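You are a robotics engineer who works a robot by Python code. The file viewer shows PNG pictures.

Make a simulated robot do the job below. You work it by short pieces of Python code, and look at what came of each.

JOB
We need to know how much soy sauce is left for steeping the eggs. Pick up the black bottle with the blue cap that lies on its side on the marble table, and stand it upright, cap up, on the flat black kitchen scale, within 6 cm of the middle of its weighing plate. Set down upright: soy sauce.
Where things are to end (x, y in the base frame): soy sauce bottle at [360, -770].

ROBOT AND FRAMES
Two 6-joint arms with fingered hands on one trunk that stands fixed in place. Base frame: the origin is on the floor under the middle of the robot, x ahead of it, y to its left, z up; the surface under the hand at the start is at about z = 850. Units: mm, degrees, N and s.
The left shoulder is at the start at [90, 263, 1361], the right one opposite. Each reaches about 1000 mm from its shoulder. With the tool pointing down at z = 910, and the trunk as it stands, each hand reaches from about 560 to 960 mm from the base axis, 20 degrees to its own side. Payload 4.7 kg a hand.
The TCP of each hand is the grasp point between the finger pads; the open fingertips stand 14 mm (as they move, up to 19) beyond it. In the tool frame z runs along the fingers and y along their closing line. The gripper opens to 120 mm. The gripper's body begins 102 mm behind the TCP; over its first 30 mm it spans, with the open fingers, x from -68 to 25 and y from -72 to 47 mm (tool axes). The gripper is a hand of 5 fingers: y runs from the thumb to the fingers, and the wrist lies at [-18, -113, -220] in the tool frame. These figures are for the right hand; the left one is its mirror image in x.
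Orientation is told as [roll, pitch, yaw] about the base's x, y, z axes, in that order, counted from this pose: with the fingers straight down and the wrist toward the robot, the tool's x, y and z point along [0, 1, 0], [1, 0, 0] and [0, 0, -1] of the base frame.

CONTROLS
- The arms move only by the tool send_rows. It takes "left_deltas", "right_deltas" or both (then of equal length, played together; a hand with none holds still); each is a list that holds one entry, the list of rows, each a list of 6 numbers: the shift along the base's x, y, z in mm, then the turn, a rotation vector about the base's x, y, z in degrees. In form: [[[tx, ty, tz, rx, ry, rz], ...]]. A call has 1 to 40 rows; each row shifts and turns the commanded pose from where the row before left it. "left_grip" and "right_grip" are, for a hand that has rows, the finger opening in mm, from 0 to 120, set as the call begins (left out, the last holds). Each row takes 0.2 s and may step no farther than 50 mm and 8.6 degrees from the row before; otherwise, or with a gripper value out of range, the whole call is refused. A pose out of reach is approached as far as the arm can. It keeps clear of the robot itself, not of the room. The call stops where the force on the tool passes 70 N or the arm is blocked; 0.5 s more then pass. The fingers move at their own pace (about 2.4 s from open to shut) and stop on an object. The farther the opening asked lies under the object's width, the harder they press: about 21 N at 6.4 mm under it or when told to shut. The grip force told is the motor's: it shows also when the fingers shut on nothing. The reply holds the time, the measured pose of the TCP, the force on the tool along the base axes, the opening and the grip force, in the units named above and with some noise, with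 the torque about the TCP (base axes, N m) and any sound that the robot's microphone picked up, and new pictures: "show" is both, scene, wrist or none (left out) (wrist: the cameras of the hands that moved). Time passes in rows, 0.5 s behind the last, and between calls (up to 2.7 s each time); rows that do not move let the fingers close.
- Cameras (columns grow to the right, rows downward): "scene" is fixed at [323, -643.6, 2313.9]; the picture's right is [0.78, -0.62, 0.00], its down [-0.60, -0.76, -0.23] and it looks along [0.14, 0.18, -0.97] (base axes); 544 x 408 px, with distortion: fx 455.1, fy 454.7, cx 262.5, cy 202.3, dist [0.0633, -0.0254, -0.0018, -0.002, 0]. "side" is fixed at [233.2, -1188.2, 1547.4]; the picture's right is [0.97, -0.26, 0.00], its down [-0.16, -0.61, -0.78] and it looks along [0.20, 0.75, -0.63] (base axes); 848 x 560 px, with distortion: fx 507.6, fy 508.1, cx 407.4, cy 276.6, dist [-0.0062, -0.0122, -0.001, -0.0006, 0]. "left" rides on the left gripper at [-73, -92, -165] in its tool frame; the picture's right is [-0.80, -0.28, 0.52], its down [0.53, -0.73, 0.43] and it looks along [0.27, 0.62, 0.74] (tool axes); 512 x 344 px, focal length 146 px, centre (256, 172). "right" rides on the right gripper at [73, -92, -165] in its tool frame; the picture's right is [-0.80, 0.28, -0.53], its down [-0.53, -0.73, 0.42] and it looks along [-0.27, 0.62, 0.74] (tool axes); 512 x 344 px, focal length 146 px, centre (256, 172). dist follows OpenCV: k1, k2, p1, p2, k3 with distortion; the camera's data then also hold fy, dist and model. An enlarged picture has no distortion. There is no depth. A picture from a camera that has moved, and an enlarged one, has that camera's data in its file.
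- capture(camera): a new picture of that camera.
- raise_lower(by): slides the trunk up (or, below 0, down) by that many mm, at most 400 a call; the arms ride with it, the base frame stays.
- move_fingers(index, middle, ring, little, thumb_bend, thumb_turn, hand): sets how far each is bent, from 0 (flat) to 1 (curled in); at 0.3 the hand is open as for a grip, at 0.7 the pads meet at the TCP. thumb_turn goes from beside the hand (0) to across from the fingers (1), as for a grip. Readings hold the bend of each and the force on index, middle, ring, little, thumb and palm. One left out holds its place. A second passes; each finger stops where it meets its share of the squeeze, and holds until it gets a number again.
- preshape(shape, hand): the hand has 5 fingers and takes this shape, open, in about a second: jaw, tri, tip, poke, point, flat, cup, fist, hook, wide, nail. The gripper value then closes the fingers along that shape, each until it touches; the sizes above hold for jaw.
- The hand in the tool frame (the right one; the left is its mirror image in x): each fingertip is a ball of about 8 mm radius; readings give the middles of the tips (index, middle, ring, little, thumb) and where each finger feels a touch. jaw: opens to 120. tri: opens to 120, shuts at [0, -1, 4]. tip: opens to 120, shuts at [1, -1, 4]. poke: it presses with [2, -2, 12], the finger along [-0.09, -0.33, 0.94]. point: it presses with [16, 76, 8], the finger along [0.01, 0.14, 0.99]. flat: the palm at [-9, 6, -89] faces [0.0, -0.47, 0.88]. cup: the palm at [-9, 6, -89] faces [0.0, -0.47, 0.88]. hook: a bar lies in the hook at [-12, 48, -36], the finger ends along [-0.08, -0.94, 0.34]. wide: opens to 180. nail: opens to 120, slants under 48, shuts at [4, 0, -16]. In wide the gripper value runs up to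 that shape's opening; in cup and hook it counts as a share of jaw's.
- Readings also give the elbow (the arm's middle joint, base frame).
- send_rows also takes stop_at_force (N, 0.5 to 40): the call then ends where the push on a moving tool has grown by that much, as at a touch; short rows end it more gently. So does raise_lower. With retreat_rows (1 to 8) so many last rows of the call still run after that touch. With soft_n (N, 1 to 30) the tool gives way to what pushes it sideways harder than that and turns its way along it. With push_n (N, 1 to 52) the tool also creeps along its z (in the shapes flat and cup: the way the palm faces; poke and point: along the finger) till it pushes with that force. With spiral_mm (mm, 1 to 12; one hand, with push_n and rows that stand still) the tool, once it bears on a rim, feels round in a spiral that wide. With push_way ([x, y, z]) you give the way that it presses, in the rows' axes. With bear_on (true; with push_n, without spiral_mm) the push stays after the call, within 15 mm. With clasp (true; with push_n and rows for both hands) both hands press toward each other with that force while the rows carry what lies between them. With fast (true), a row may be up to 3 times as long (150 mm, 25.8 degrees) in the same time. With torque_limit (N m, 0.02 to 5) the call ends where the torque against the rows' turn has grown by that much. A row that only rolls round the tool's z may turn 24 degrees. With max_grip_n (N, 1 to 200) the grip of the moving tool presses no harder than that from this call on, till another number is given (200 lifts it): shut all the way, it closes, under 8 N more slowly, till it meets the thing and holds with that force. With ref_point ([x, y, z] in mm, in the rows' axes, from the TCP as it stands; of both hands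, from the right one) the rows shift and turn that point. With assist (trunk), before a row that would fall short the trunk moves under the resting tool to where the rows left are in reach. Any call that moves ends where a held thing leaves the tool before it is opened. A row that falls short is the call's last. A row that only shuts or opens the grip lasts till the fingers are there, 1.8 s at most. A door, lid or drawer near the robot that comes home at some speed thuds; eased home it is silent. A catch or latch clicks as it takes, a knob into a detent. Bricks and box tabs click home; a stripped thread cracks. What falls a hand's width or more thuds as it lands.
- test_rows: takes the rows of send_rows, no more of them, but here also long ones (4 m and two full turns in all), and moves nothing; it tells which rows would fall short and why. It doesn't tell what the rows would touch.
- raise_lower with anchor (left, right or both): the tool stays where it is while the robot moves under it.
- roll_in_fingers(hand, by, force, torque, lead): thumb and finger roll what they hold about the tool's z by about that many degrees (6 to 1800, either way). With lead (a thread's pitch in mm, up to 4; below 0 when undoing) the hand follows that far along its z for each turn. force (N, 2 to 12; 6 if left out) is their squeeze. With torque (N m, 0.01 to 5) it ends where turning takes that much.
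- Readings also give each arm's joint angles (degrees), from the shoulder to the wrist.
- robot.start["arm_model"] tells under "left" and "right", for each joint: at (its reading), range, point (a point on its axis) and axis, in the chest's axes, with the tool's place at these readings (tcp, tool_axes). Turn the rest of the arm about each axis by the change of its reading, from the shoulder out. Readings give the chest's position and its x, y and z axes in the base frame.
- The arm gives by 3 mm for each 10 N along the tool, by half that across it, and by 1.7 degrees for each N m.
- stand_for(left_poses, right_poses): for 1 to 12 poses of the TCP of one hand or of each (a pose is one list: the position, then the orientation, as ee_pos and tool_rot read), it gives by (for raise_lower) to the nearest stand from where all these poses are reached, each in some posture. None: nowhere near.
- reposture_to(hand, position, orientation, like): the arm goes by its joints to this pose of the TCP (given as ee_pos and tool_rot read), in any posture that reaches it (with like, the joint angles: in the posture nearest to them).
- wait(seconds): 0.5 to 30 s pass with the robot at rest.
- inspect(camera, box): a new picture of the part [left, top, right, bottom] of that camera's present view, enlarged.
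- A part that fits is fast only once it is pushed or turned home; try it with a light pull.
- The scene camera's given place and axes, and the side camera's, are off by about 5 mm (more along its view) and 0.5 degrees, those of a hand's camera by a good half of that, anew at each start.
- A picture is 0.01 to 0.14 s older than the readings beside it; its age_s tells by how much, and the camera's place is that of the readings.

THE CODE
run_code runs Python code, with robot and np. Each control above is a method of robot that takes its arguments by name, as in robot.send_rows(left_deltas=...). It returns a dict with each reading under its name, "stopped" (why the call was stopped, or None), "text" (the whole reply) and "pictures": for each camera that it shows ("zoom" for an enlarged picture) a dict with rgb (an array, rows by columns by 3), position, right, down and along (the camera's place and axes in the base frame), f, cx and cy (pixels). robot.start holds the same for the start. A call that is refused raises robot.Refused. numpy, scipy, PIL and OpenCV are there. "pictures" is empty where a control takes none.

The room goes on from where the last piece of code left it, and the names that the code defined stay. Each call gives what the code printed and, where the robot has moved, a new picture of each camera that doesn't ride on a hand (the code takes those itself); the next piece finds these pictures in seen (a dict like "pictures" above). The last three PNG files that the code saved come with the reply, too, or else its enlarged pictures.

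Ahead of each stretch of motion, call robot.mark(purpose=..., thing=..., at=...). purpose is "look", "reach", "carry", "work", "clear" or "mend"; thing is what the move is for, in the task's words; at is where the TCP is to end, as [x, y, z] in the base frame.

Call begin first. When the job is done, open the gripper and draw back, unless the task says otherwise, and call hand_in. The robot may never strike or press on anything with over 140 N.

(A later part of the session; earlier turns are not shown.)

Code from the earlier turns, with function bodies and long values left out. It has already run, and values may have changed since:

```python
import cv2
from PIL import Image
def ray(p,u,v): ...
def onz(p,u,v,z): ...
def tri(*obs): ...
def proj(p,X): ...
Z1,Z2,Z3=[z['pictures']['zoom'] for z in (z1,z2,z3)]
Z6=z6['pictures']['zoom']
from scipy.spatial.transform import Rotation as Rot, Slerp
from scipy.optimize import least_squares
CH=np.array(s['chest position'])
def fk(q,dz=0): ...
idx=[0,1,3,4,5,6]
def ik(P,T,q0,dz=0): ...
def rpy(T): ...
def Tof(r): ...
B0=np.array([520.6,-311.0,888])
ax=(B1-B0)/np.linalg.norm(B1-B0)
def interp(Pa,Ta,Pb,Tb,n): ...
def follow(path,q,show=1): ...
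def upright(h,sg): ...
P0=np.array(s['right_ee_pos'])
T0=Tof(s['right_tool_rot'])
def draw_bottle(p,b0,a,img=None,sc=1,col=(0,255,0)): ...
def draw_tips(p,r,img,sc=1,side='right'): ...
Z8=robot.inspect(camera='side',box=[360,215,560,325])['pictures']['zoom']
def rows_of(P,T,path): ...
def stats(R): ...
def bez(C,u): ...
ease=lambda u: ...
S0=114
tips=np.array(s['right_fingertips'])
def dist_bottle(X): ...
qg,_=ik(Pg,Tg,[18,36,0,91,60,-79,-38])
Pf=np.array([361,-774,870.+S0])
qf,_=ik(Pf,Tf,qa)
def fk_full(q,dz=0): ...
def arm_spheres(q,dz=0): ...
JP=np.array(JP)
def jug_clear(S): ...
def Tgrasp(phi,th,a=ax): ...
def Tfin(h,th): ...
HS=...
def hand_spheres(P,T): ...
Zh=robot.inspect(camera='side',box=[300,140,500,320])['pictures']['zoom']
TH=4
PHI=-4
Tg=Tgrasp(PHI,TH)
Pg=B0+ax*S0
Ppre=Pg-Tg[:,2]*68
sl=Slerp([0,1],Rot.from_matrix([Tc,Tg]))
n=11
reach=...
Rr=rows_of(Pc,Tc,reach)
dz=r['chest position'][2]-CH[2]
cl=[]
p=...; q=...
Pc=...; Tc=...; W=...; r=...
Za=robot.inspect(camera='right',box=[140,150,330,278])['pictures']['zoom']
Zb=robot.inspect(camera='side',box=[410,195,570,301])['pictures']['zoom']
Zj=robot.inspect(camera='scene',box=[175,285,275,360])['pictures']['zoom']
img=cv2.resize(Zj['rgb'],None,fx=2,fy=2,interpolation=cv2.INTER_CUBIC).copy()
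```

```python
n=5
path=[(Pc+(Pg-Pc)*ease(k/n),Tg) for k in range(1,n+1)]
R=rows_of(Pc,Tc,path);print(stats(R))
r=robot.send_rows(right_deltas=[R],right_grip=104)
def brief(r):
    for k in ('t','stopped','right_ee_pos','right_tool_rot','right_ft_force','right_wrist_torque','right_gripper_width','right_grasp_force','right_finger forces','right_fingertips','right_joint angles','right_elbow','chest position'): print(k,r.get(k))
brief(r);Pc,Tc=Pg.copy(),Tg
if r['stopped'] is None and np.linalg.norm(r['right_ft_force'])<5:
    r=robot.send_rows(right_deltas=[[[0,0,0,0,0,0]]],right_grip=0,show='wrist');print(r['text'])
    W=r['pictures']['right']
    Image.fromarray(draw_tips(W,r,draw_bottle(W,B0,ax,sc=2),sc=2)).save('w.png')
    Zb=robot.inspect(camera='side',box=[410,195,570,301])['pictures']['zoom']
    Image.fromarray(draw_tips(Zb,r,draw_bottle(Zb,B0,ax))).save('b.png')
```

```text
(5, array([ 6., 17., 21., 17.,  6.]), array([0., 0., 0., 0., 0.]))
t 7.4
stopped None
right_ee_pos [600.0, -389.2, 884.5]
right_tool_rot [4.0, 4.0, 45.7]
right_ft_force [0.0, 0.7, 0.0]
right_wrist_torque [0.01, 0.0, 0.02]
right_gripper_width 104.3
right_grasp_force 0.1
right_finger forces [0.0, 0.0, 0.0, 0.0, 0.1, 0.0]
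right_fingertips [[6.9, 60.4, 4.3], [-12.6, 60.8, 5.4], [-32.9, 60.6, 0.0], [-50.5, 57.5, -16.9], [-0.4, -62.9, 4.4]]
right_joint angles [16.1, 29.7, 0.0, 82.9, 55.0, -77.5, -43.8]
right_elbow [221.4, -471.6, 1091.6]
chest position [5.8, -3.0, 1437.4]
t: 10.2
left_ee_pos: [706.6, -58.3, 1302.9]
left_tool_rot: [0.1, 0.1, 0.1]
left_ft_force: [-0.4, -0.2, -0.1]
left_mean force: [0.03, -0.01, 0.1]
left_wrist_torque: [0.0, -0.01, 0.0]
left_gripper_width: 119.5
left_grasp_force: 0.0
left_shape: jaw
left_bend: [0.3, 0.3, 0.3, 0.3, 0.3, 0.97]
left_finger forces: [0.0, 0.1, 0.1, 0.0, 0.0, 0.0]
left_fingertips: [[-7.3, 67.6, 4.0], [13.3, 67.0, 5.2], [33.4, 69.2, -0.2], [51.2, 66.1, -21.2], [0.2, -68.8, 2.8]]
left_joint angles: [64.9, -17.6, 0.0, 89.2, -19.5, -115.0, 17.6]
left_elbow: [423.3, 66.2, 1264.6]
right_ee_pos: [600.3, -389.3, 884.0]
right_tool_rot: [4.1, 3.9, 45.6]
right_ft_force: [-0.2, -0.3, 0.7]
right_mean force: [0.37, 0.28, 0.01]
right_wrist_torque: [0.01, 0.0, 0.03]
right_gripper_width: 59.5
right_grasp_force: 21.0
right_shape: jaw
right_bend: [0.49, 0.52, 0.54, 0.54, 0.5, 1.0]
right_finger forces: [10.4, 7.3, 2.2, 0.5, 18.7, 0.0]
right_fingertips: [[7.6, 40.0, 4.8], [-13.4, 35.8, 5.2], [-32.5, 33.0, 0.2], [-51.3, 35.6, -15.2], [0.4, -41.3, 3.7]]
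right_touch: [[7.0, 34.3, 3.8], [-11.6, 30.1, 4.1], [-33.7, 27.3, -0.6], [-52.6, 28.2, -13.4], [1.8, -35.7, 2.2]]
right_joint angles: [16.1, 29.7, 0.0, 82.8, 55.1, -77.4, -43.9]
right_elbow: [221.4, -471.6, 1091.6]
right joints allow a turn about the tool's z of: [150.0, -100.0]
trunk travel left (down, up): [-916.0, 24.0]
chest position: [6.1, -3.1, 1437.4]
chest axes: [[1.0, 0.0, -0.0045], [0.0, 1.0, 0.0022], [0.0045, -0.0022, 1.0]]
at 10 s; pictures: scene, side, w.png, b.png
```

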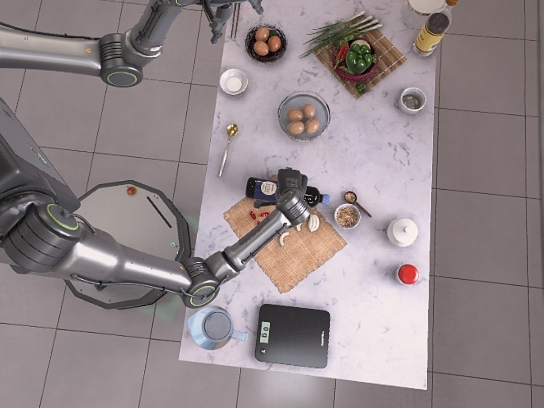

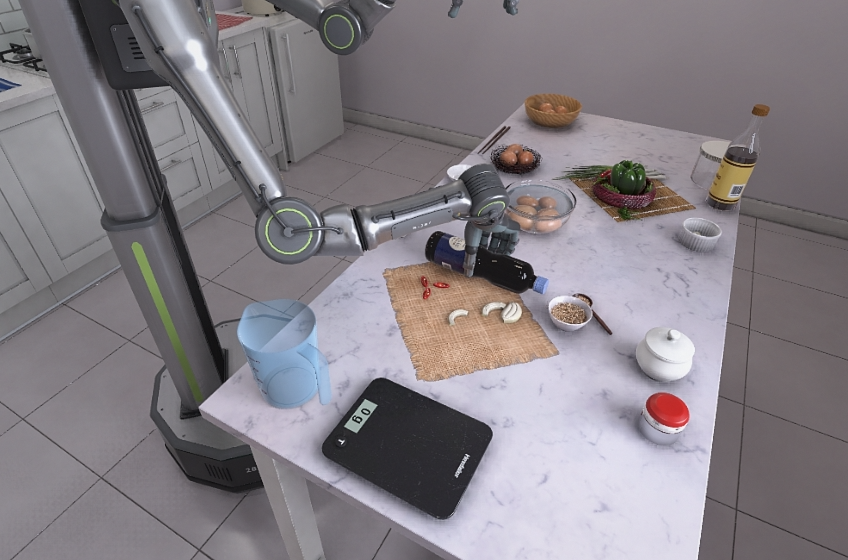

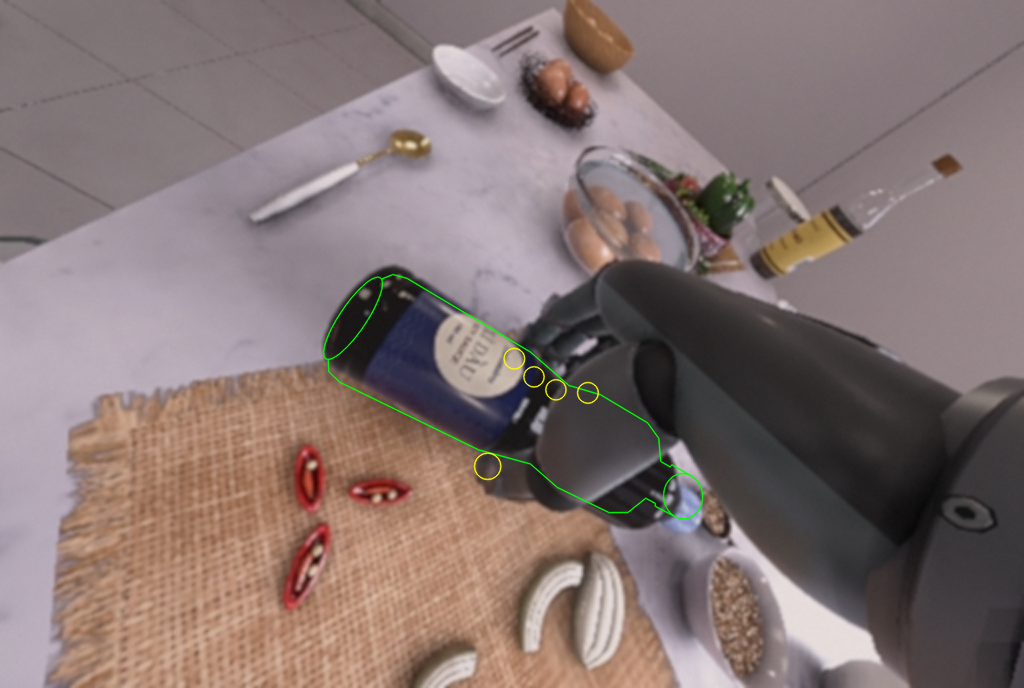

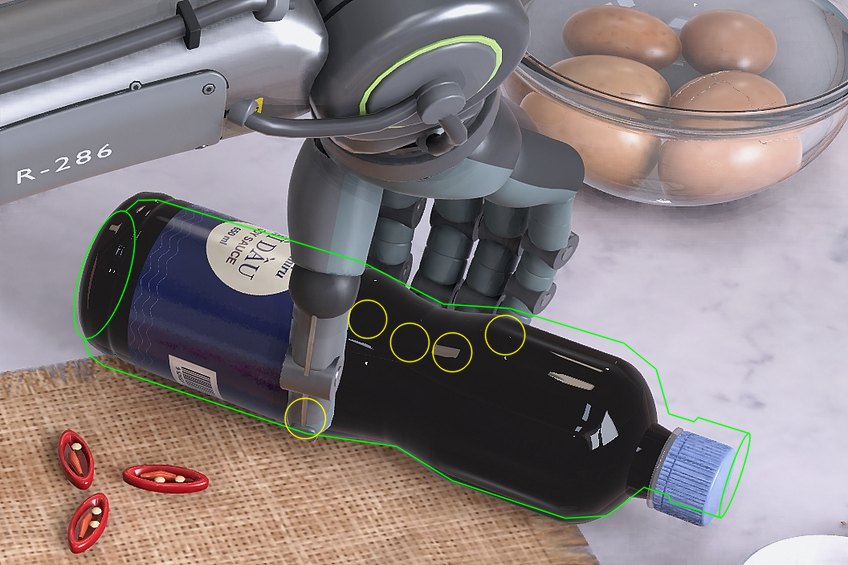

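```python
CH=np.array(r['chest position']);CA=np.array(r['chest axes']).T
q=np.array(r['right_joint angles']);p,t,_=fk(q)
print('model err',(p-r['right_ee_pos']).round(1),np.degrees(Rot.from_matrix(t@Tof(r['right_tool_rot']).T).as_rotvec()).round(2))
# bottle in the hand (first guess)
a_w=Rot.from_euler('z',-3,degrees=True).apply(ax);c_w=B0+ax*S0+[0,0,1]
Pm=np.array(r['right_ee_pos']);Tm=Tof(r['right_tool_rot'])
a_t=Tm.T@a_w;b_t=Tm.T@(c_w-a_w*S0-Pm);print(a_t.round(3),b_t.round(1))
def final_T(h,a_t):
    T=Tfin(h,TH);a=T@a_t;v=np.cross(a,[0,0,1]);return Rot.from_rotvec(v/np.linalg.norm(v)*np.arcsin(np.linalg.norm(v))).as_matrix()@T
TGT=np.array([361,-773,871.])
for h in (-12,-9,-6):
    T=final_T(h,a_t);P=TGT-T@b_t;qq,e=ik(P,T,[-17,59,0,43,-12,83,-28]);print(h,P.round(0),qq.round(0),round(e,1),round(jug_clear(hand_spheres(P,T))))
Tf=final_T(-8,a_t);Pf=TGT-Tf@b_t
Pl=Pg+[0,0,45];Pa=Pf+[0,0,40]
def bottle_low(P,T):
    a=T@a_t;b=P+T@b_t;h=np.sqrt(max(0,1-a[2]**2))
    return min((b+a*t)[2]-rr*h for t,rr in ((0,33),(12,36.5),(220,36),(271,17)))
from scipy.interpolate import BSpline
def plan(Pl,Tl,Pa,Ta,ql,qa,N=25):
    nc=8;kn=np.r_[[0]*3,np.linspace(0,1,nc-2),[1]*3];U=np.linspace(0,1,N)
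    Bm=BSpline.design_matrix(U,kn,3).toarray()
    gre=np.array([kn[i+1:i+4].mean() for i in range(nc)])
    C0=np.array([ql+(qa-ql)*g for g in gre])[:,idx]
    des=[bez([Pl,Pl+[-5,-5,150],Pa+[30,20,130],Pa],u) for u in U]
    def mk(x):
        C=C0.copy();C[1:-1]+=x.reshape(-1,6);return C
    def f(x):
        Q=np.zeros((N,7));Q[:,idx]=Bm@mk(x);F=[fk(q) for q in Q]
        P=np.array([f[0] for f in F]);Ts=Rot.from_matrix([f[1] for f in F])
        dr=np.degrees((Ts[1:]*Ts[:-1].inv()).as_rotvec())
        cj=np.array([min(jug_clear(arm_spheres(q)),jug_clear(hand_spheres(f[0],f[1]))+8) for q,f in zip(Q,F)])
        bl=np.array([bottle_low(f[0],f[1]) for f in F])
        want=np.minimum(940,895+U*400);want=np.minimum(want,908+(1-U)*300)
        return np.r_[(P-des).ravel()*0.12,np.diff(P,2,axis=0).ravel()*1.5,dr.ravel()*3,np.diff(dr,axis=0).ravel()*10,np.diff(Q,axis=0).ravel()*1.2,np.diff(Q,2,axis=0).ravel()*6,np.maximum(0,52-cj)*2,np.maximum(0,want-bl)*1]
    res=least_squares(f,np.zeros((nc-2)*6),max_nfev=25)
    sp=BSpline(kn,mk(res.x),3)
    def Qf(u):
        q=np.zeros(7);q[idx]=sp(u);return q
    return Qf
ql,_=ik(Pl,Tg,q);qa,_=ik(Pa,Tf,[-17,59,0,43,-12,83,-28])
import time;t0=time.time()
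Qf=plan(Pl,Tg,Pa,Tf,ql,qa);print(time.time()-t0)
for u in np.linspace(0,1,21):
    qq=Qf(u);p,t,pts=fk(qq);print(round(u,2),p.round(0),qq.round(0),'ax',(t@a_t).round(2),'low',round(bottle_low(p,t)),'jug',round(jug_clear(arm_spheres(qq))),round(jug_clear(hand_spheres(p,t))))
```

```text
model err [-3.7  3.   5.7] [-0.26 -0.29  0.08]
[-0.997 -0.048 -0.068] [111.7   5.8   2.6]
-12 [ 366. -774.  983.] [-20.  57.   0.  49.  -6.  74. -35.] 0.0 32
-9 [ 366. -774.  983.] [-18.  57.   0.  45.  -9.  79. -34.] 0.0 37
-6 [ 366. -774.  983.] [-15.  57.   0.  39. -12.  85. -34.] 0.0 42
53.09111666679382
0.0 [ 602. -390.  930.] [ 18.  32.   0.  86.  57. -81. -40.] ax [ 0.68 -0.73  0.  ] low 898 jug 54 301
0.05 [ 607. -414.  960.] [ 17.  36.   0.  91.  58. -79. -40.] ax [ 0.68 -0.72  0.09] low 920 jug 49 293
0.1 [ 606. -436.  987.] [ 15.  40.   0.  95.  59. -76. -39.] ax [ 0.68 -0.71  0.17] low 938 jug 47 282
0.15 [ 601. -455. 1009.] [ 12.  44.   0. 100.  60. -72. -39.] ax [ 0.66 -0.7   0.26] low 952 jug 55 268
0.2 [ 591. -473. 1027.] [  9.  48.   0. 105.  60. -67. -39.] ax [ 0.64 -0.68  0.35] low 961 jug 69 251
0.25 [ 580. -491. 1041.] [  4.  52.   0. 109.  59. -61. -38.] ax [ 0.61 -0.66  0.44] low 967 jug 84 230
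0.3 [ 566. -508. 1052.] [ -0.  56.   0. 112.  57. -54. -38.] ax [ 0.57 -0.63  0.52] low 970 jug 104 208
0.35 [ 552. -525. 1061.] [ -6.  60.   0. 115.  55. -45. -38.] ax [ 0.54 -0.59  0.6 ] low 971 jug 133 184
0.4 [ 537. -543. 1068.] [-11.  63.   0. 116.  52. -37. -37.] ax [ 0.49 -0.55  0.67] low 972 jug 167 160
0.45 [ 523. -564. 1073.] [-16.  67.   0. 116.  48. -28. -36.] ax [ 0.45 -0.51  0.73] low 972 jug 191 135
0.5 [ 510. -586. 1076.] [-21.  70.   0. 115.  44. -18. -35.] ax [ 0.41 -0.46  0.79] low 971 jug 176 112
0.55 [ 498. -608. 1079.] [-26.  72.   0. 113.  40.  -8. -34.] ax [ 0.37 -0.41  0.83] low 970 jug 160 92
0.6 [ 485. -632. 1081.] [-30.  74.   0. 109.  35.   1. -33.] ax [ 0.33 -0.36  0.87] low 969 jug 145 75
0.65 [ 472. -655. 1081.] [-33.  75.   0. 105.  30.  11. -32.] ax [ 0.29 -0.31  0.91] low 967 jug 133 63
0.7 [ 458. -679. 1079.] [-35.  74.   0. 100.  25.  20. -31.] ax [ 0.25 -0.25  0.93] low 965 jug 122 53
0.75 [ 442. -702. 1076.] [-35.  73.   0.  93.  20.  29. -30.] ax [ 0.21 -0.2   0.96] low 961 jug 110 43
0.8 [ 426. -723. 1070.] [-35.  71.   0.  87.  15.  39. -30.] ax [ 0.17 -0.16  0.97] low 955 jug 102 49
0.85 [ 410. -741. 1062.] [-33.  69.   0.  79.  10.  48. -30.] ax [ 0.12 -0.11  0.99] low 947 jug 99 68
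0.9 [ 394. -755. 1050.] [-30.  66.   0.  71.   5.  57. -30.] ax [ 0.08 -0.07  0.99] low 936 jug 100 65
0.95 [ 380. -766. 1037.] [-27.  64.   0.  63.   0.  66. -32.] ax [ 0.04 -0.03  1.  ] low 924 jug 104 52
1.0 [ 366. -774. 1023.] [-23.  61.   0.  53.  -4.  75. -33.] ax [0. 0. 1.] low 911 jug 112 48
at 10 s; pictures: none, as the robot has not moved
```

```python
robot.mark(purpose='carry',thing='soy sauce bottle',at=[float(v) for v in Pf.round(0)])
R=[[0,0,d,0,0,0] for d in (5,11,15,14)]
r=robot.send_rows(right_deltas=[R],show='wrist');brief(r);print(r.get('right_touch'))
Pc=Pc+[0,0,45]
Pm=np.array(r['right_ee_pos']);Tm=Tof(r['right_tool_rot'])
W=r['pictures']['right']
Image.fromarray(draw_bottle(W,Pm+Tm@b_t,Tm@a_t,sc=2)).save('w.png')
Zb=robot.inspect(camera='side',box=[410,185,570,291])['pictures']['zoom']
Image.fromarray(draw_tips(Zb,r,draw_bottle(Zb,Pm+Tm@b_t,Tm@a_t))).save('b.png')
Zc=robot.inspect(camera='scene',box=[238,155,342,233])['pictures']['zoom']
Image.fromarray(draw_bottle(Zc,Pm+Tm@b_t,Tm@a_t,sc=2)).save('c.png')
```

```text
t 11.6
stopped None
right_ee_pos [599.5, -390.6, 930.6]
right_tool_rot [4.1, 3.9, 45.6]
right_ft_force [-0.4, 1.1, -8.3]
right_wrist_torque [0.03, 0.03, 0.02]
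right_gripper_width 58.5
right_grasp_force 20.8
right_finger forces [10.3, 7.3, 2.2, 0.9, 19.2, 0.0]
right_fingertips [[7.6, 40.0, 4.8], [-13.4, 35.8, 5.2], [-32.5, 32.9, 0.6], [-51.7, 33.8, -15.1], [0.4, -41.3, 3.7]]
right_joint angles [16.7, 32.4, 0.0, 88.8, 56.7, -81.4, -38.4]
right_elbow [224.7, -487.7, 1101.5]
chest position [7.0, -3.2, 1436.7]
[[6.9, 34.1, 3.8], [-12.5, 30.7, 3.7], [-33.7, 26.9, -0.6], [-52.1, 27.3, -13.4], [2.2, -35.0, 2.2]]
at 12 s; pictures: scene, side, w.png, b.png, c.png
```

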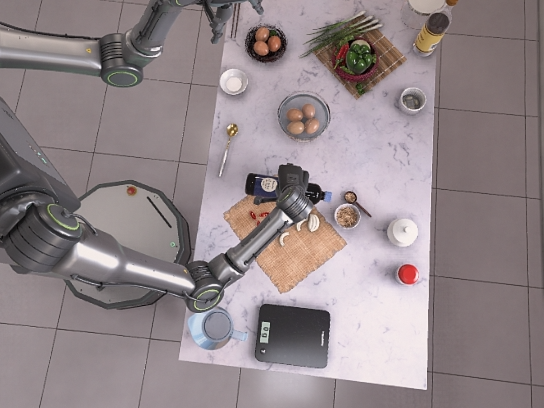

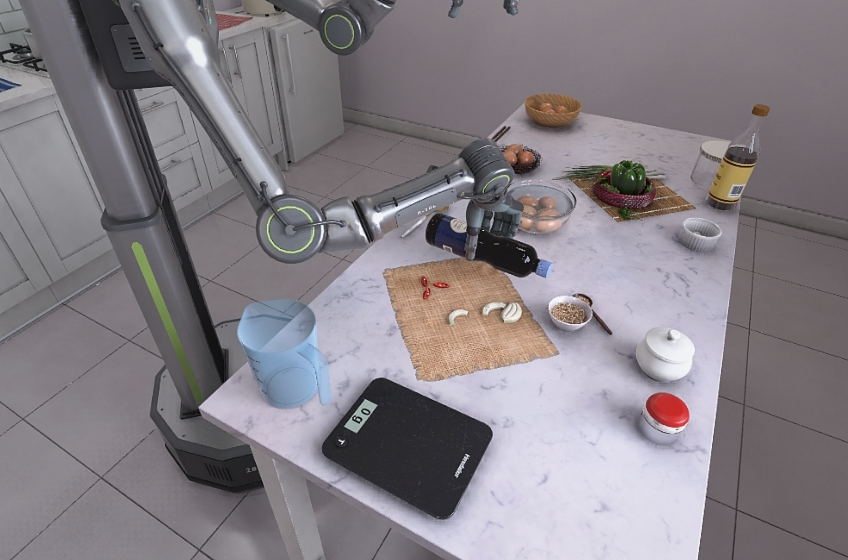

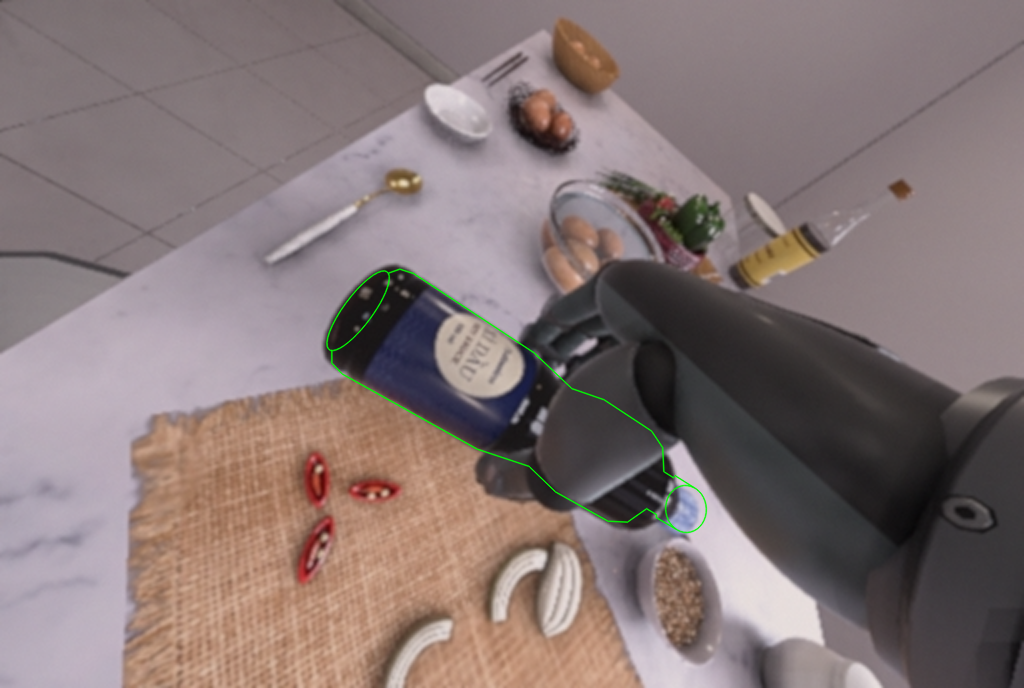

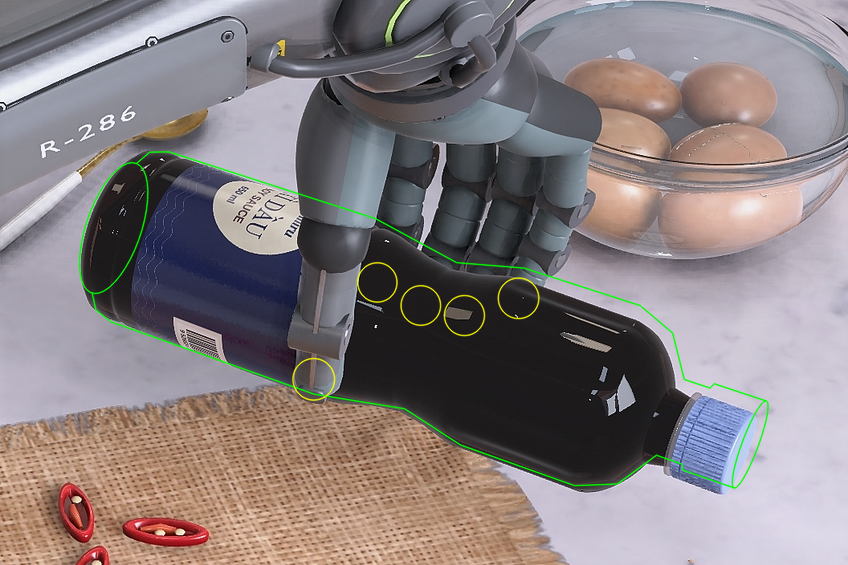

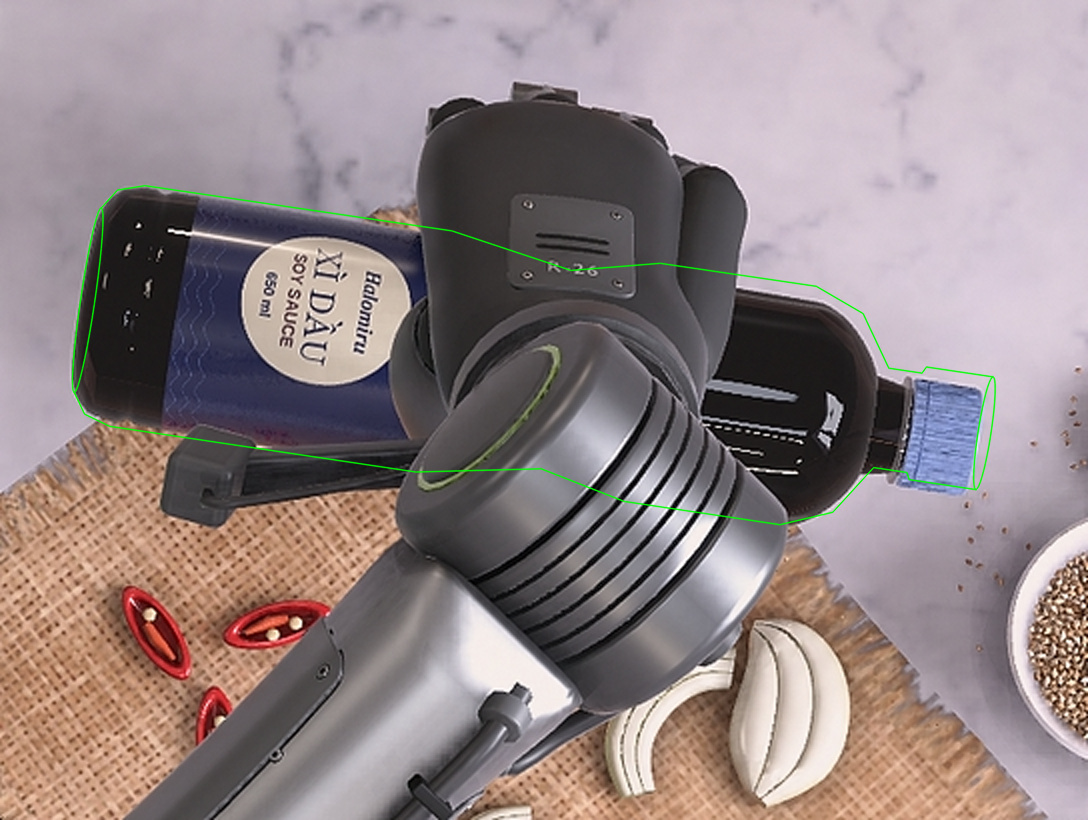

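```python
cap,_=tri((Zb,713,441),(Zc,946/2,436/2));print(cap,_, 'model',(Pm+Tm@(b_t+a_t*260)).round(1))
b_w=Pm+Tm@b_t
a_new=(cap-b_w)/np.linalg.norm(cap-b_w);print('axis change',np.degrees(np.arccos(a_new@(Tm@a_t))).round(2),a_new.round(3))
a_t=Tm.T@a_new;print(a_t.round(3))
Tf=final_T(-8,a_t);Pf=TGT-Tf@b_t;Pa=Pf+[0,0,40]
pe,te,_=fk(Qf(1.0));ps,ts,_=fk(Qf(0.0))
dPe=Pa-pe;dRe=Rot.from_matrix(Tf@te.T).as_rotvec();dPs=Pc-ps;dRs=Rot.from_matrix(Tc@ts.T).as_rotvec()
print(dPe.round(1),np.degrees(dRe).round(2),dPs.round(1),np.degrees(dRs).round(2))
def pose(u):
    p,t,_=fk(Qf(u));w=np.clip((u-0.65)/0.35,0,1);w=w*w*(3-2*w);w0=max(0,1-u/0.3)
    return p+dPe*w+dPs*w0,Rot.from_rotvec(dRe*w+dRs*w0).as_matrix()@t
n=26
v=np.minimum(1,np.minimum((np.arange(n)+.6)/4,(n-np.arange(n)-.4)/5));U=np.cumsum(v)/v.sum()
carry=[pose(u) for u in U];Rc=rows_of(Pc,Tc,carry);print(stats(Rc));print([round(Qf(u)[5],1) for u in U])
print(robot.test_rows(right_deltas=[Rc+[[0,0,-22,0,0,0]]*2])['text'])
```

```text
[ 698.3 -500.3  934.1] [np.float64(1.0), np.float64(1.0)] model [ 700.9 -498.8  935.6]
axis change 0.72 [ 0.672 -0.741 -0.006]
[-0.996 -0.059 -0.062]
[-0.6  1.3  0. ] [-0.66 -0.28  0.01] [-0.  0. -0.] [ 0.  0. -0.]
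(26, array([ 6., 15., 22., 28., 28., 25., 24., 23., 22., 22., 23., 24., 24., 24., 24., 25., 25., 26., 25., 24., 22., 20., 15., 10.,  6.,  2.]), array([0.7, 1.9, 3.1, 4.5, 5.1, 5.2, 5.2, 5.2, 5.2, 5. , 4.9, 4.7, 4.7, 4.7, 4.6, 4.6, 4.6, 4.5, 4.5, 4.5, 4.3, 3.8, 2.9, 2. , 1.2, 0.4]))
[np.float64(-80.8), np.float64(-80.2), np.float64(-78.9), np.float64(-76.4), np.float64(-72.8), np.float64(-68.3), np.float64(-62.8), np.float64(-56.4), np.float64(-49.2), np.float64(-41.5), np.float64(-33.2), np.float64(-24.6), np.float64(-15.8), np.float64(-6.9), np.float64(2.0), np.float64(10.8), np.float64(19.4), np.float64(28.0), np.float64(36.5), np.float64(44.9), np.float64(53.4), np.float64(61.2), np.float64(67.3), np.float64(71.7), np.float64(74.5), np.float64(75.5)]
right hand would fall short: row 15, 16, 17, 18, 19, 20, 21, 22, 23, 24, 25, 27 (row 15: the arm can't take that pose from this posture; short by 11.0 mm and 2.0 degrees; another posture of the arm reaches the last pose; with assist the robot looks for a place from which the rows are in reach)
right fingertips at the last pose, as now bent (base frame): [[373.0, -733.0, 971.0], [374.0, -736.0, 992.0], [370.0, -737.0, 1012.0], [356.0, -733.0, 1030.0], [361.0, -813.0, 982.0]]
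at 12 s; pictures: scene, side
```

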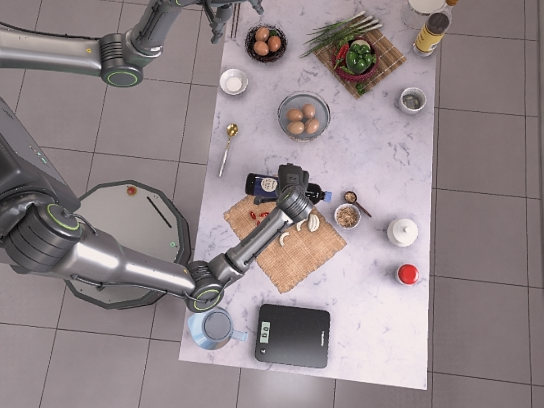

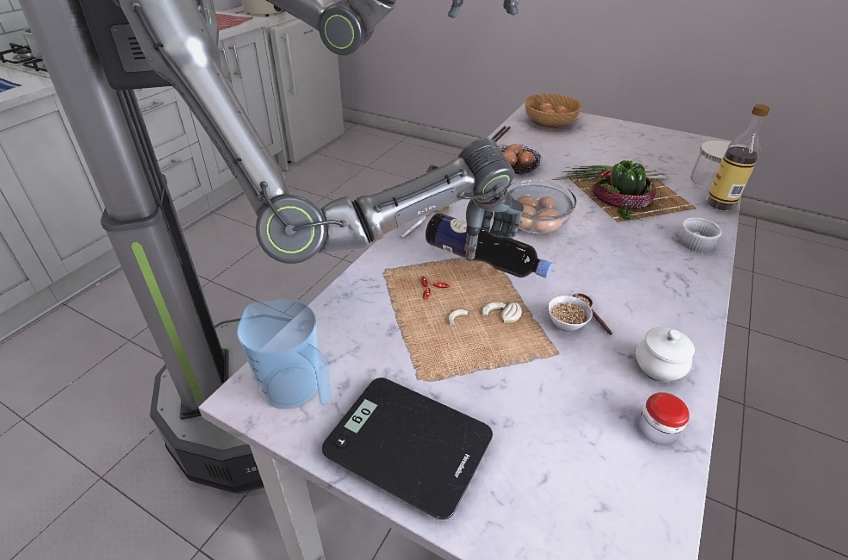

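```python
def test(path):
    t=robot.test_rows(right_deltas=[rows_of(Pc,Tc,path)]);return t
t=test(carry);print({k:v for k,v in t.items() if k not in('pictures',)})
for k in (13,14,15,16,17):
    print(k,test(carry[:k])['text'].split('\n')[0][:220])
for nn in (18,20,22,24,28,32):
    v=np.minimum(1,np.minimum((np.arange(nn)+.6)/4,(nn-np.arange(nn)-.4)/5));UU=np.cumsum(v)/v.sum()
    j=[round(float(Qf(u)[5]),1) for u in UU if abs(Qf(u)[5])<14]
    print(nn,j,test([pose(u) for u in UU])['text'].split('\n')[0][:220])
```

```text
{'stopped': None, 'text': "right hand would fall short: row 15, 16, 17, 18, 19, 20, 21, 22, 23, 24, 25 (row 15: the arm can't take that pose from this posture; short by 11.0 mm and 2.0 degrees; another posture of the arm reaches the last pose; with assist the robot looks for a place from which the rows are in reach)\nright fingertips at the last pose, as now bent (base frame): [[373.0, -733.0, 1015.0], [374.0, -736.0, 1036.0], [370.0, -737.0, 1056.0], [356.0, -733.0, 1074.0], [361.0, -813.0, 1026.0]]", 'right hand would fall short': "row 15, 16, 17, 18, 19, 20, 21, 22, 23, 24, 25 (row 15: the arm can't take that pose from this posture; short by 11.0 mm and 2.0 degrees; another posture of the arm reaches the last pose; with assist the robot looks for a place from which the rows are in reach)", 'right fingertips at the last pose, as now bent (base frame)': [[373.0, -733.0, 1015.0], [374.0, -736.0, 1036.0], [370.0, -737.0, 1056.0], [356.0, -733.0, 1074.0], [361.0, -813.0, 1026.0]]}
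13 every row is in reach
14 every row is in reach
15 right hand would fall short: row 15 (row 15: the arm can't take that pose from this posture; short by 11.0 mm and 2.0 degrees; another posture of the arm reaches the last pose; with assist the robot looks for a place fro
16 right hand would fall short: row 15, 16 (row 15: the arm can't take that pose from this posture; short by 11.0 mm and 2.0 degrees; another posture of the arm reaches the last pose; with assist the robot looks for a place
17 right hand would fall short: row 15, 16, 17 (row 15: the arm can't take that pose from this posture; short by 11.0 mm and 2.0 degrees; another posture of the arm reaches the last pose; with assist the robot looks for a p
18 [-0.4, 13.5] right hand would fall short: row 10 (row 10: the arm can't take that pose from this posture; short by 4.0 mm and 1.0 degrees; another posture of the arm reaches the last pose; with assist the robot looks for a place from
20 [-2.6, 9.6] every row is in reach
22 [-4.3, 6.5] right hand would fall short: row 13, 14, 15, 16, 17, 18, 19, 20, 21 (row 13: the arm can't take that pose from this posture; short by 20.0 mm and 4.0 degrees; another posture of the arm reaches the last pose; with assist
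24 [-5.7, 4.0, 13.7] right hand would fall short: row 14, 15, 16, 17, 18, 19, 20, 21, 22, 23 (row 14: the arm can't take that pose from this posture; short by 16.0 mm and 3.0 degrees; another posture of the arm reaches the last pose; with as
28 [-7.8, 0.3, 8.4] right hand would fall short: row 16, 17, 18, 19, 20, 21, 22, 23, 24, 25, 26, 27 (row 16: the arm can't take that pose from this posture; short by 6.0 mm and 1.0 degrees; another posture of the arm reaches the last pose; 
32 [-9.3, -2.3, 4.6, 11.5] right hand would fall short: row 19, 20, 21 (row 19: the arm can't take that pose from this posture; short by 16.0 mm and 3.0 degrees; another posture of the arm reaches the last pose; with assist the robot looks for a p
at 12 s; pictures: scene, side
```

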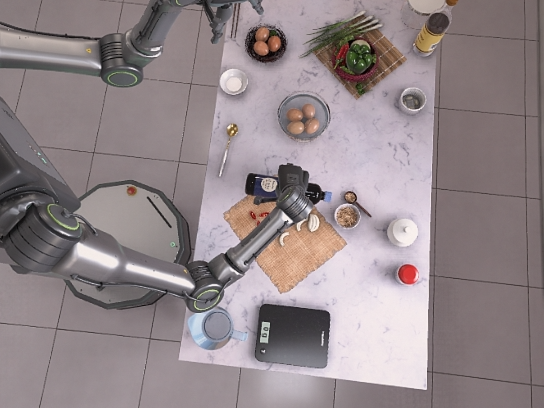

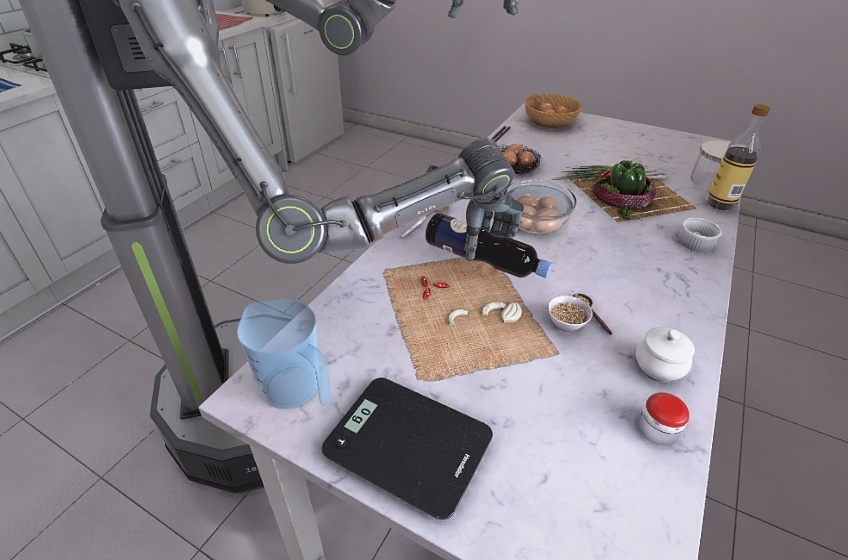

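```python
from scipy.optimize import brentq
uc=brentq(lambda u:Qf(u)[5],0.4,0.8);print(uc)
def pose2(u,d):
    p,t=pose(u);pts,axs=fk_full(Qf(u));nv=np.cross(axs[4],axs[5]);nv/=np.linalg.norm(nv)
    w=np.clip(1-abs(u-uc)/0.35,0,1);w=w*w*(3-2*w)
    Rm=Rot.from_rotvec(nv*np.radians(d*w)).as_matrix()
    return pts[5]+Rm@(p-pts[5]),Rm@t
def Us(nn):
    v=np.minimum(1,np.minimum((np.arange(nn)+.6)/4,(nn-np.arange(nn)-.4)/5));return np.cumsum(v)/v.sum()
for nn in (20,22,24,26):
    out=[]
    for d in (-3,-2,-1.5,-1,-.5,0,.5,1,1.5,2,3):
        t=test([pose2(u,d) for u in Us(nn)]);m=t.get('right hand would fall short')
        out.append((d,0 if m is None else len(m.split('(')[0].split(','))))
    print(nn,out)
```

```text
0.5931651856957707
20 [(-3, 8), (-2, 8), (-1.5, 7), (-1, 0), (-0.5, 0), (0, 0), (0.5, 8), (1, 8), (1.5, 8), (2, 8), (3, 6)]
22 [(-3, 9), (-2, 9), (-1.5, 6), (-1, 0), (-0.5, 0), (0, 9), (0.5, 9), (1, 9), (1.5, 9), (2, 9), (3, 7)]
24 [(-3, 10), (-2, 10), (-1.5, 0), (-1, 0), (-0.5, 0), (0, 10), (0.5, 10), (1, 10), (1.5, 10), (2, 7), (3, 6)]
26 [(-3, 11), (-2, 11), (-1.5, 0), (-1, 0), (-0.5, 0), (0, 11), (0.5, 11), (1, 10), (1.5, 10), (2, 8), (3, 8)]
at 12 s; pictures: scene, side
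```

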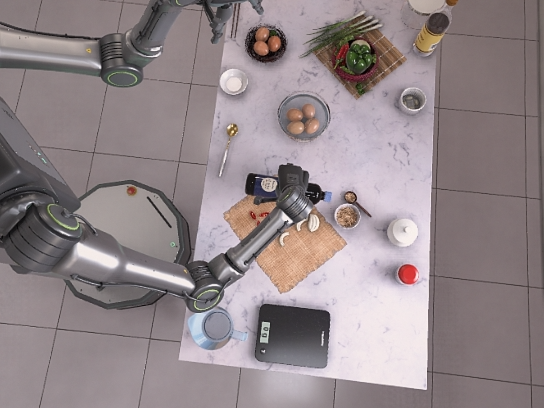

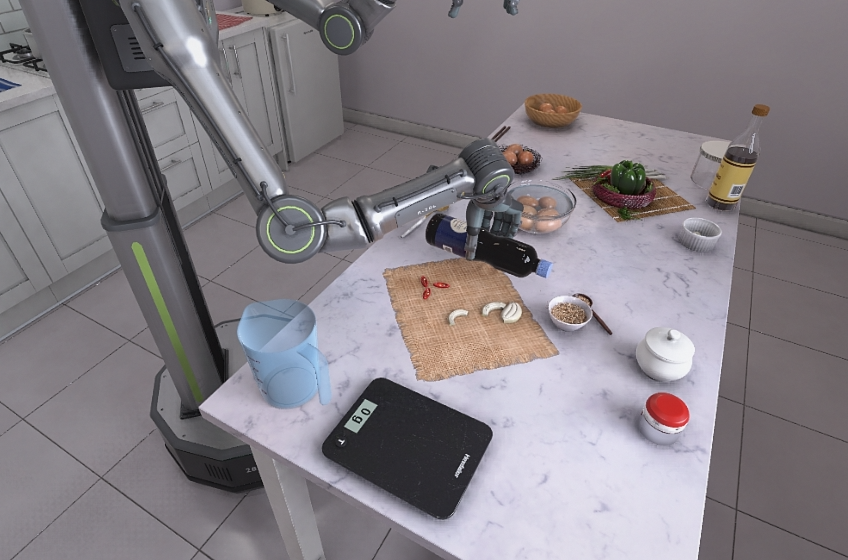

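```python
for u1 in (0.25,0.35,0.42):
  for up in (40,55):
    q1=Qf(u1);q2,e=ik(Pf+[0,0,up],Tf,qa)
    L=[]
    for w in np.linspace(0,1,21):
        qq=q1+(q2-q1)*w;p,t,_=fk(qq);L.append((*p,bottle_low(p,t),jug_clear(arm_spheres(qq)),jug_clear(hand_spheres(p,t))))
    L=np.array(L);print(u1,up,q2.round(1),'len',round(np.linalg.norm(np.diff(L[:,:3],axis=0),axis=1).sum()),'chord',round(np.linalg.norm(L[-1,:3]-L[0,:3])),'min low/arm/hand',L[:,3:].min(0).round(0))
    print(L[::4].round(0))
```

```text
0.25 40 [-23.2  61.2   0.   53.8  -4.1  75.1 -34.2] len 519 chord 355 min low/arm/hand [911.  67.  46.]
[[ 580. -491. 1041.  967.   84.  230.]
 [ 616. -618. 1027.  931.   93.  185.]
 [ 602. -727. 1035.  925.  103.  143.]
 [ 553. -787. 1048.  932.   76.   94.]
 [ 477. -795. 1044.  929.   79.   84.]
 [ 365. -773. 1023.  911.  111.   46.]]
0.25 55 [-25.3  63.    0.   56.8  -1.8  73.5 -34.4] len 510 chord 354 min low/arm/hand [925.  72.  54.]
[[ 580. -491. 1041.  967.   84.  230.]
 [ 612. -616. 1028.  932.   95.  182.]
 [ 597. -724. 1037.  926.  107.  140.]
 [ 548. -784. 1053.  936.   80.   89.]
 [ 473. -794. 1053.  938.   85.   86.]
 [ 365. -773. 1038.  926.  117.   54.]]
0.35 40 [-23.2  61.2   0.   53.8  -4.1  75.1 -34.2] len 452 chord 312 min low/arm/hand [911.  78.  46.]
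[[ 552. -525. 1061.  971.  133.  184.]
 [ 587. -634. 1062.  957.  143.  149.]
 [ 577. -723. 1070.  956.  121.  115.]
 [ 535. -773. 1071.  955.   83.   82.]
 [ 465. -785. 1054.  939.   84.   87.]
 [ 365. -773. 1023.  911.  111.   46.]]
0.35 55 [-25.3  63.    0.   56.8  -1.8  73.5 -34.4] len 440 chord 311 min low/arm/hand [926.  83.  54.]
[[ 552. -525. 1061.  971.  133.  184.]
 [ 583. -632. 1062.  957.  146.  147.]
 [ 573. -719. 1071.  957.  125.  113.]
 [ 531. -769. 1075.  959.   87.   78.]
 [ 463. -783. 1063.  948.   89.   85.]
 [ 365. -773. 1038.  926.  117.   54.]]
0.42 40 [-23.2  61.2   0.   53.8  -4.1  75.1 -34.2] len 401 chord 281 min low/arm/hand [911.  85.  46.]
[[ 532. -551. 1070.  972.  182.  150.]
 [ 562. -647. 1078.  968.  157.  122.]
 [ 554. -722. 1085.  970.  118.   93.]
 [ 517. -765. 1080.  964.   87.   75.]
 [ 454. -779. 1058.  943.   87.   85.]
 [ 365. -773. 1023.  911.  111.   46.]]
0.42 55 [-25.3  63.    0.   56.8  -1.8  73.5 -34.4] len 389 chord 279 min low/arm/hand [926.  90.  54.]
[[ 532. -551. 1070.  972.  182.  150.]
 [ 559. -644. 1078.  968.  159.  120.]
 [ 551. -717. 1086.  971.  120.   91.]
 [ 513. -761. 1084.  968.   92.   71.]
 [ 452. -776. 1067.  952.   92.   86.]
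 [ 365. -773. 1038.  926.  117.   54.]]
at 12 s; pictures: none, as the robot has not moved
```

```python
u1=0.49;n=12
v=np.minimum(1,np.minimum((np.arange(n)+.7)/3,(n-np.arange(n)-.3)/3));U=np.cumsum(v)/v.sum()*u1
part=[pose(u) for u in U];R=rows_of(Pc,Tc,part);print(stats(R))
t=robot.test_rows(right_deltas=[R]);print(t['text'].split('\n')[0])
Pa=Pf+[0,0,42];q2,e=ik(Pa,Tf,qa)
def chk(q1):
    L=[]
    for w in np.linspace(0,1,21):
        qq=q1+(q2-q1)*w;p,t,_=fk(qq);L.append((*p,bottle_low(p,t),jug_clear(arm_spheres(qq)),jug_clear(hand_spheres(p,t))))
    return np.array(L)
print(chk(Qf(u1))[::4].round(0))
assert t.get('right hand would fall short') is None
r=robot.send_rows(right_deltas=[R]);brief(r);Pc,Tc=part[-1]
L=chk(np.array(r['right_joint angles']));print(L[:,3:].min(0).round(0))
ff=r['right_finger forces']
if r['stopped'] is None and ff[4]>14 and abs(r['right_gripper_width']-59)<4 and L[:,4:].min()>40 and L[:,3].min()>900:
    r=robot.reposture_to(hand='right',position=[float(x) for x in Pa],orientation=[float(x) for x in rpy(Tf)],like=[float(x) for x in q2])
    print(r['text']);Pc,Tc=Pa.copy(),Tf
```

```text
(12, array([10., 23., 33., 32., 29., 27., 26., 25., 25., 24., 15.,  6.]), array([1.2, 3. , 5. , 5.7, 5.8, 5.9, 5.9, 5.8, 5.6, 4.8, 3. , 1.2]))
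every row is in reach
[[ 513. -581. 1076.  971.  179.  117.]
 [ 536. -662. 1087.  974.  147.   98.]
 [ 528. -723. 1092.  977.  114.   72.]
 [ 495. -760. 1084.  969.   95.   71.]
 [ 440. -775. 1060.  946.   92.   81.]
 [ 365. -773. 1025.  913.  112.   47.]]
t 14.9
stopped None
right_ee_pos [510.8, -579.9, 1076.2]
right_tool_rot [-47.6, -5.9, 52.9]
right_ft_force [0.8, 0.5, -8.1]
right_wrist_torque [-0.06, -0.04, 0.03]
right_gripper_width 57.1
right_grasp_force 20.5
right_finger forces [10.2, 6.7, 2.3, 0.8, 19.4, 0.0]
right_fingertips [[6.4, 39.7, 5.0], [-13.0, 35.2, 5.1], [-32.5, 32.9, 0.6], [-49.8, 33.8, -15.0], [0.4, -41.3, 3.7]]
right_joint angles [-21.4, 70.2, 0.0, 117.1, 41.3, -19.7, -30.9]
right_elbow [-1.0, -664.7, 1301.6]
chest position [5.4, -5.6, 1437.2]
[913.  92.  47.]
Traceback (most recent call last):
  File "code18", line 17, in <module>
    r=robot.reposture_to(hand='right',position=[float(x) for x in Pa],orientation=[float(x) for x in rpy(Tf)],like=[float(x) for x in q2])
Refused: it found no way there; nothing moved
at 15 s; pictures: scene, side
```

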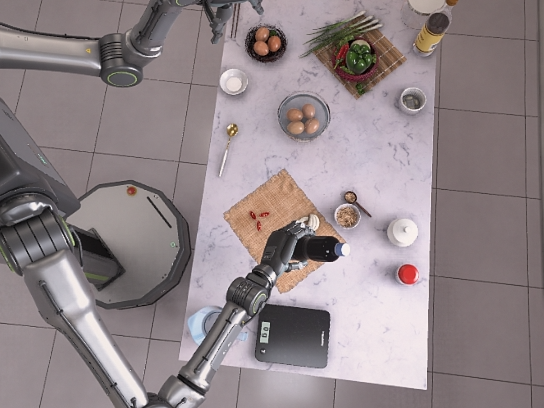

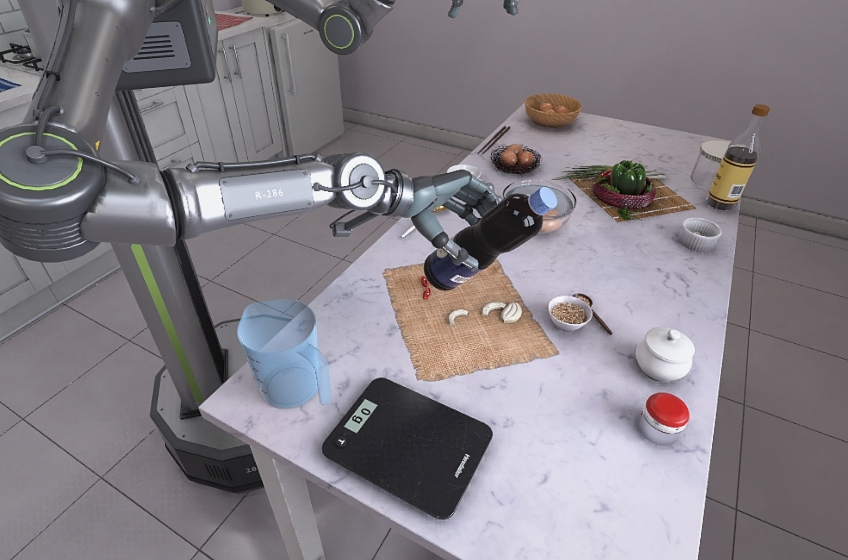

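```python
print(Pa.round(1),rpy(Tf).round(1),q2.round(1))
print(robot.stand_for(right_poses=[[float(x) for x in np.r_[Pa,rpy(Tf)]],[float(x) for x in np.r_[Pf,rpy(Tf)]]])['text'])
def pose3(u,d):
    p,t=pose(u);pts,axs=fk_full(Qf(u));nv=np.cross(axs[4],axs[5]);nv/=np.linalg.norm(nv)
    w=np.clip((u-u1)/(uc-0.05-u1),0,1) if u<uc+0.05 else np.clip(1-(u-uc-0.05)/0.3,0,1);w=w*w*(3-2*w)
    Rm=Rot.from_rotvec(nv*np.radians(d*w)).as_matrix()
    return pts[5]+Rm@(p-pts[5]),Rm@t
def Us2(nn,a=2.0,b=4):
    v=np.minimum(1,np.minimum((np.arange(nn)+.8)/a,(nn-np.arange(nn)-.3)/b));return u1+np.cumsum(v)/v.sum()*(1-u1)
for nn in (10,11,12,13,14):
    out=[]
    for d in (-2.5,-2,-1.6,-1.2,-.8,-.4,0,.4,.8):
        t=test([pose3(u,d) for u in Us2(nn)]+[(Pf+[0,0,20],Tf),(Pf,Tf)]);m=t.get('right hand would fall short')
        out.append((d,0 if m is None else len(m.split('(')[0].split(','))))
    print(nn,[round(float(Qf(u)[5]),1) for u in Us2(nn)[:5]],out)
Pm=np.array(r['right_ee_pos']);Tm=Tof(r['right_tool_rot'])
Zb=robot.inspect(camera='side',box=[390,165,590,297])['pictures']['zoom']
Image.fromarray(draw_tips(Zb,r,draw_bottle(Zb,Pm+Tm@b_t,Tm@a_t))).save('b.png')
```

```text
[ 365.4 -772.8 1024.8] [-86.5   3.4  82. ] [-23.5  61.4   0.   54.2  -3.8  74.9 -34.3]
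by: -200.0
10 [-14.7, -2.8, 10.2, 22.9, 35.5] [(-2.5, 8), (-2, 8), (-1.6, 0), (-1.2, 0), (-0.8, 0), (-0.4, 0), (0, 8), (0.4, 8), (0.8, 8)]
11 [-15.3, -4.9, 6.7, 18.0, 29.1] [(-2.5, 8), (-2, 9), (-1.6, 6), (-1.2, 0), (-0.8, 0), (-0.4, 1), (0, 9), (0.4, 9), (0.8, 9)]
12 [-15.8, -6.4, 3.9, 14.1, 24.1] [(-2.5, 9), (-2, 10), (-1.6, 4), (-1.2, 0), (-0.8, 0), (-0.4, 0), (0, 10), (0.4, 9), (0.8, 9)]
13 [-16.2, -7.7, 1.6, 10.9, 20.0] [(-2.5, 10), (-2, 10), (-1.6, 4), (-1.2, 0), (-0.8, 0), (-0.4, 0), (0, 10), (0.4, 10), (0.8, 12)]
14 [-16.5, -8.8, -0.2, 8.2, 16.6] [(-2.5, 11), (-2, 11), (-1.6, 5), (-1.2, 0), (-0.8, 0), (-0.4, 0), (0, 10), (0.4, 13), (0.8, 13)]
at 15 s; pictures: scene, side, b.png
```

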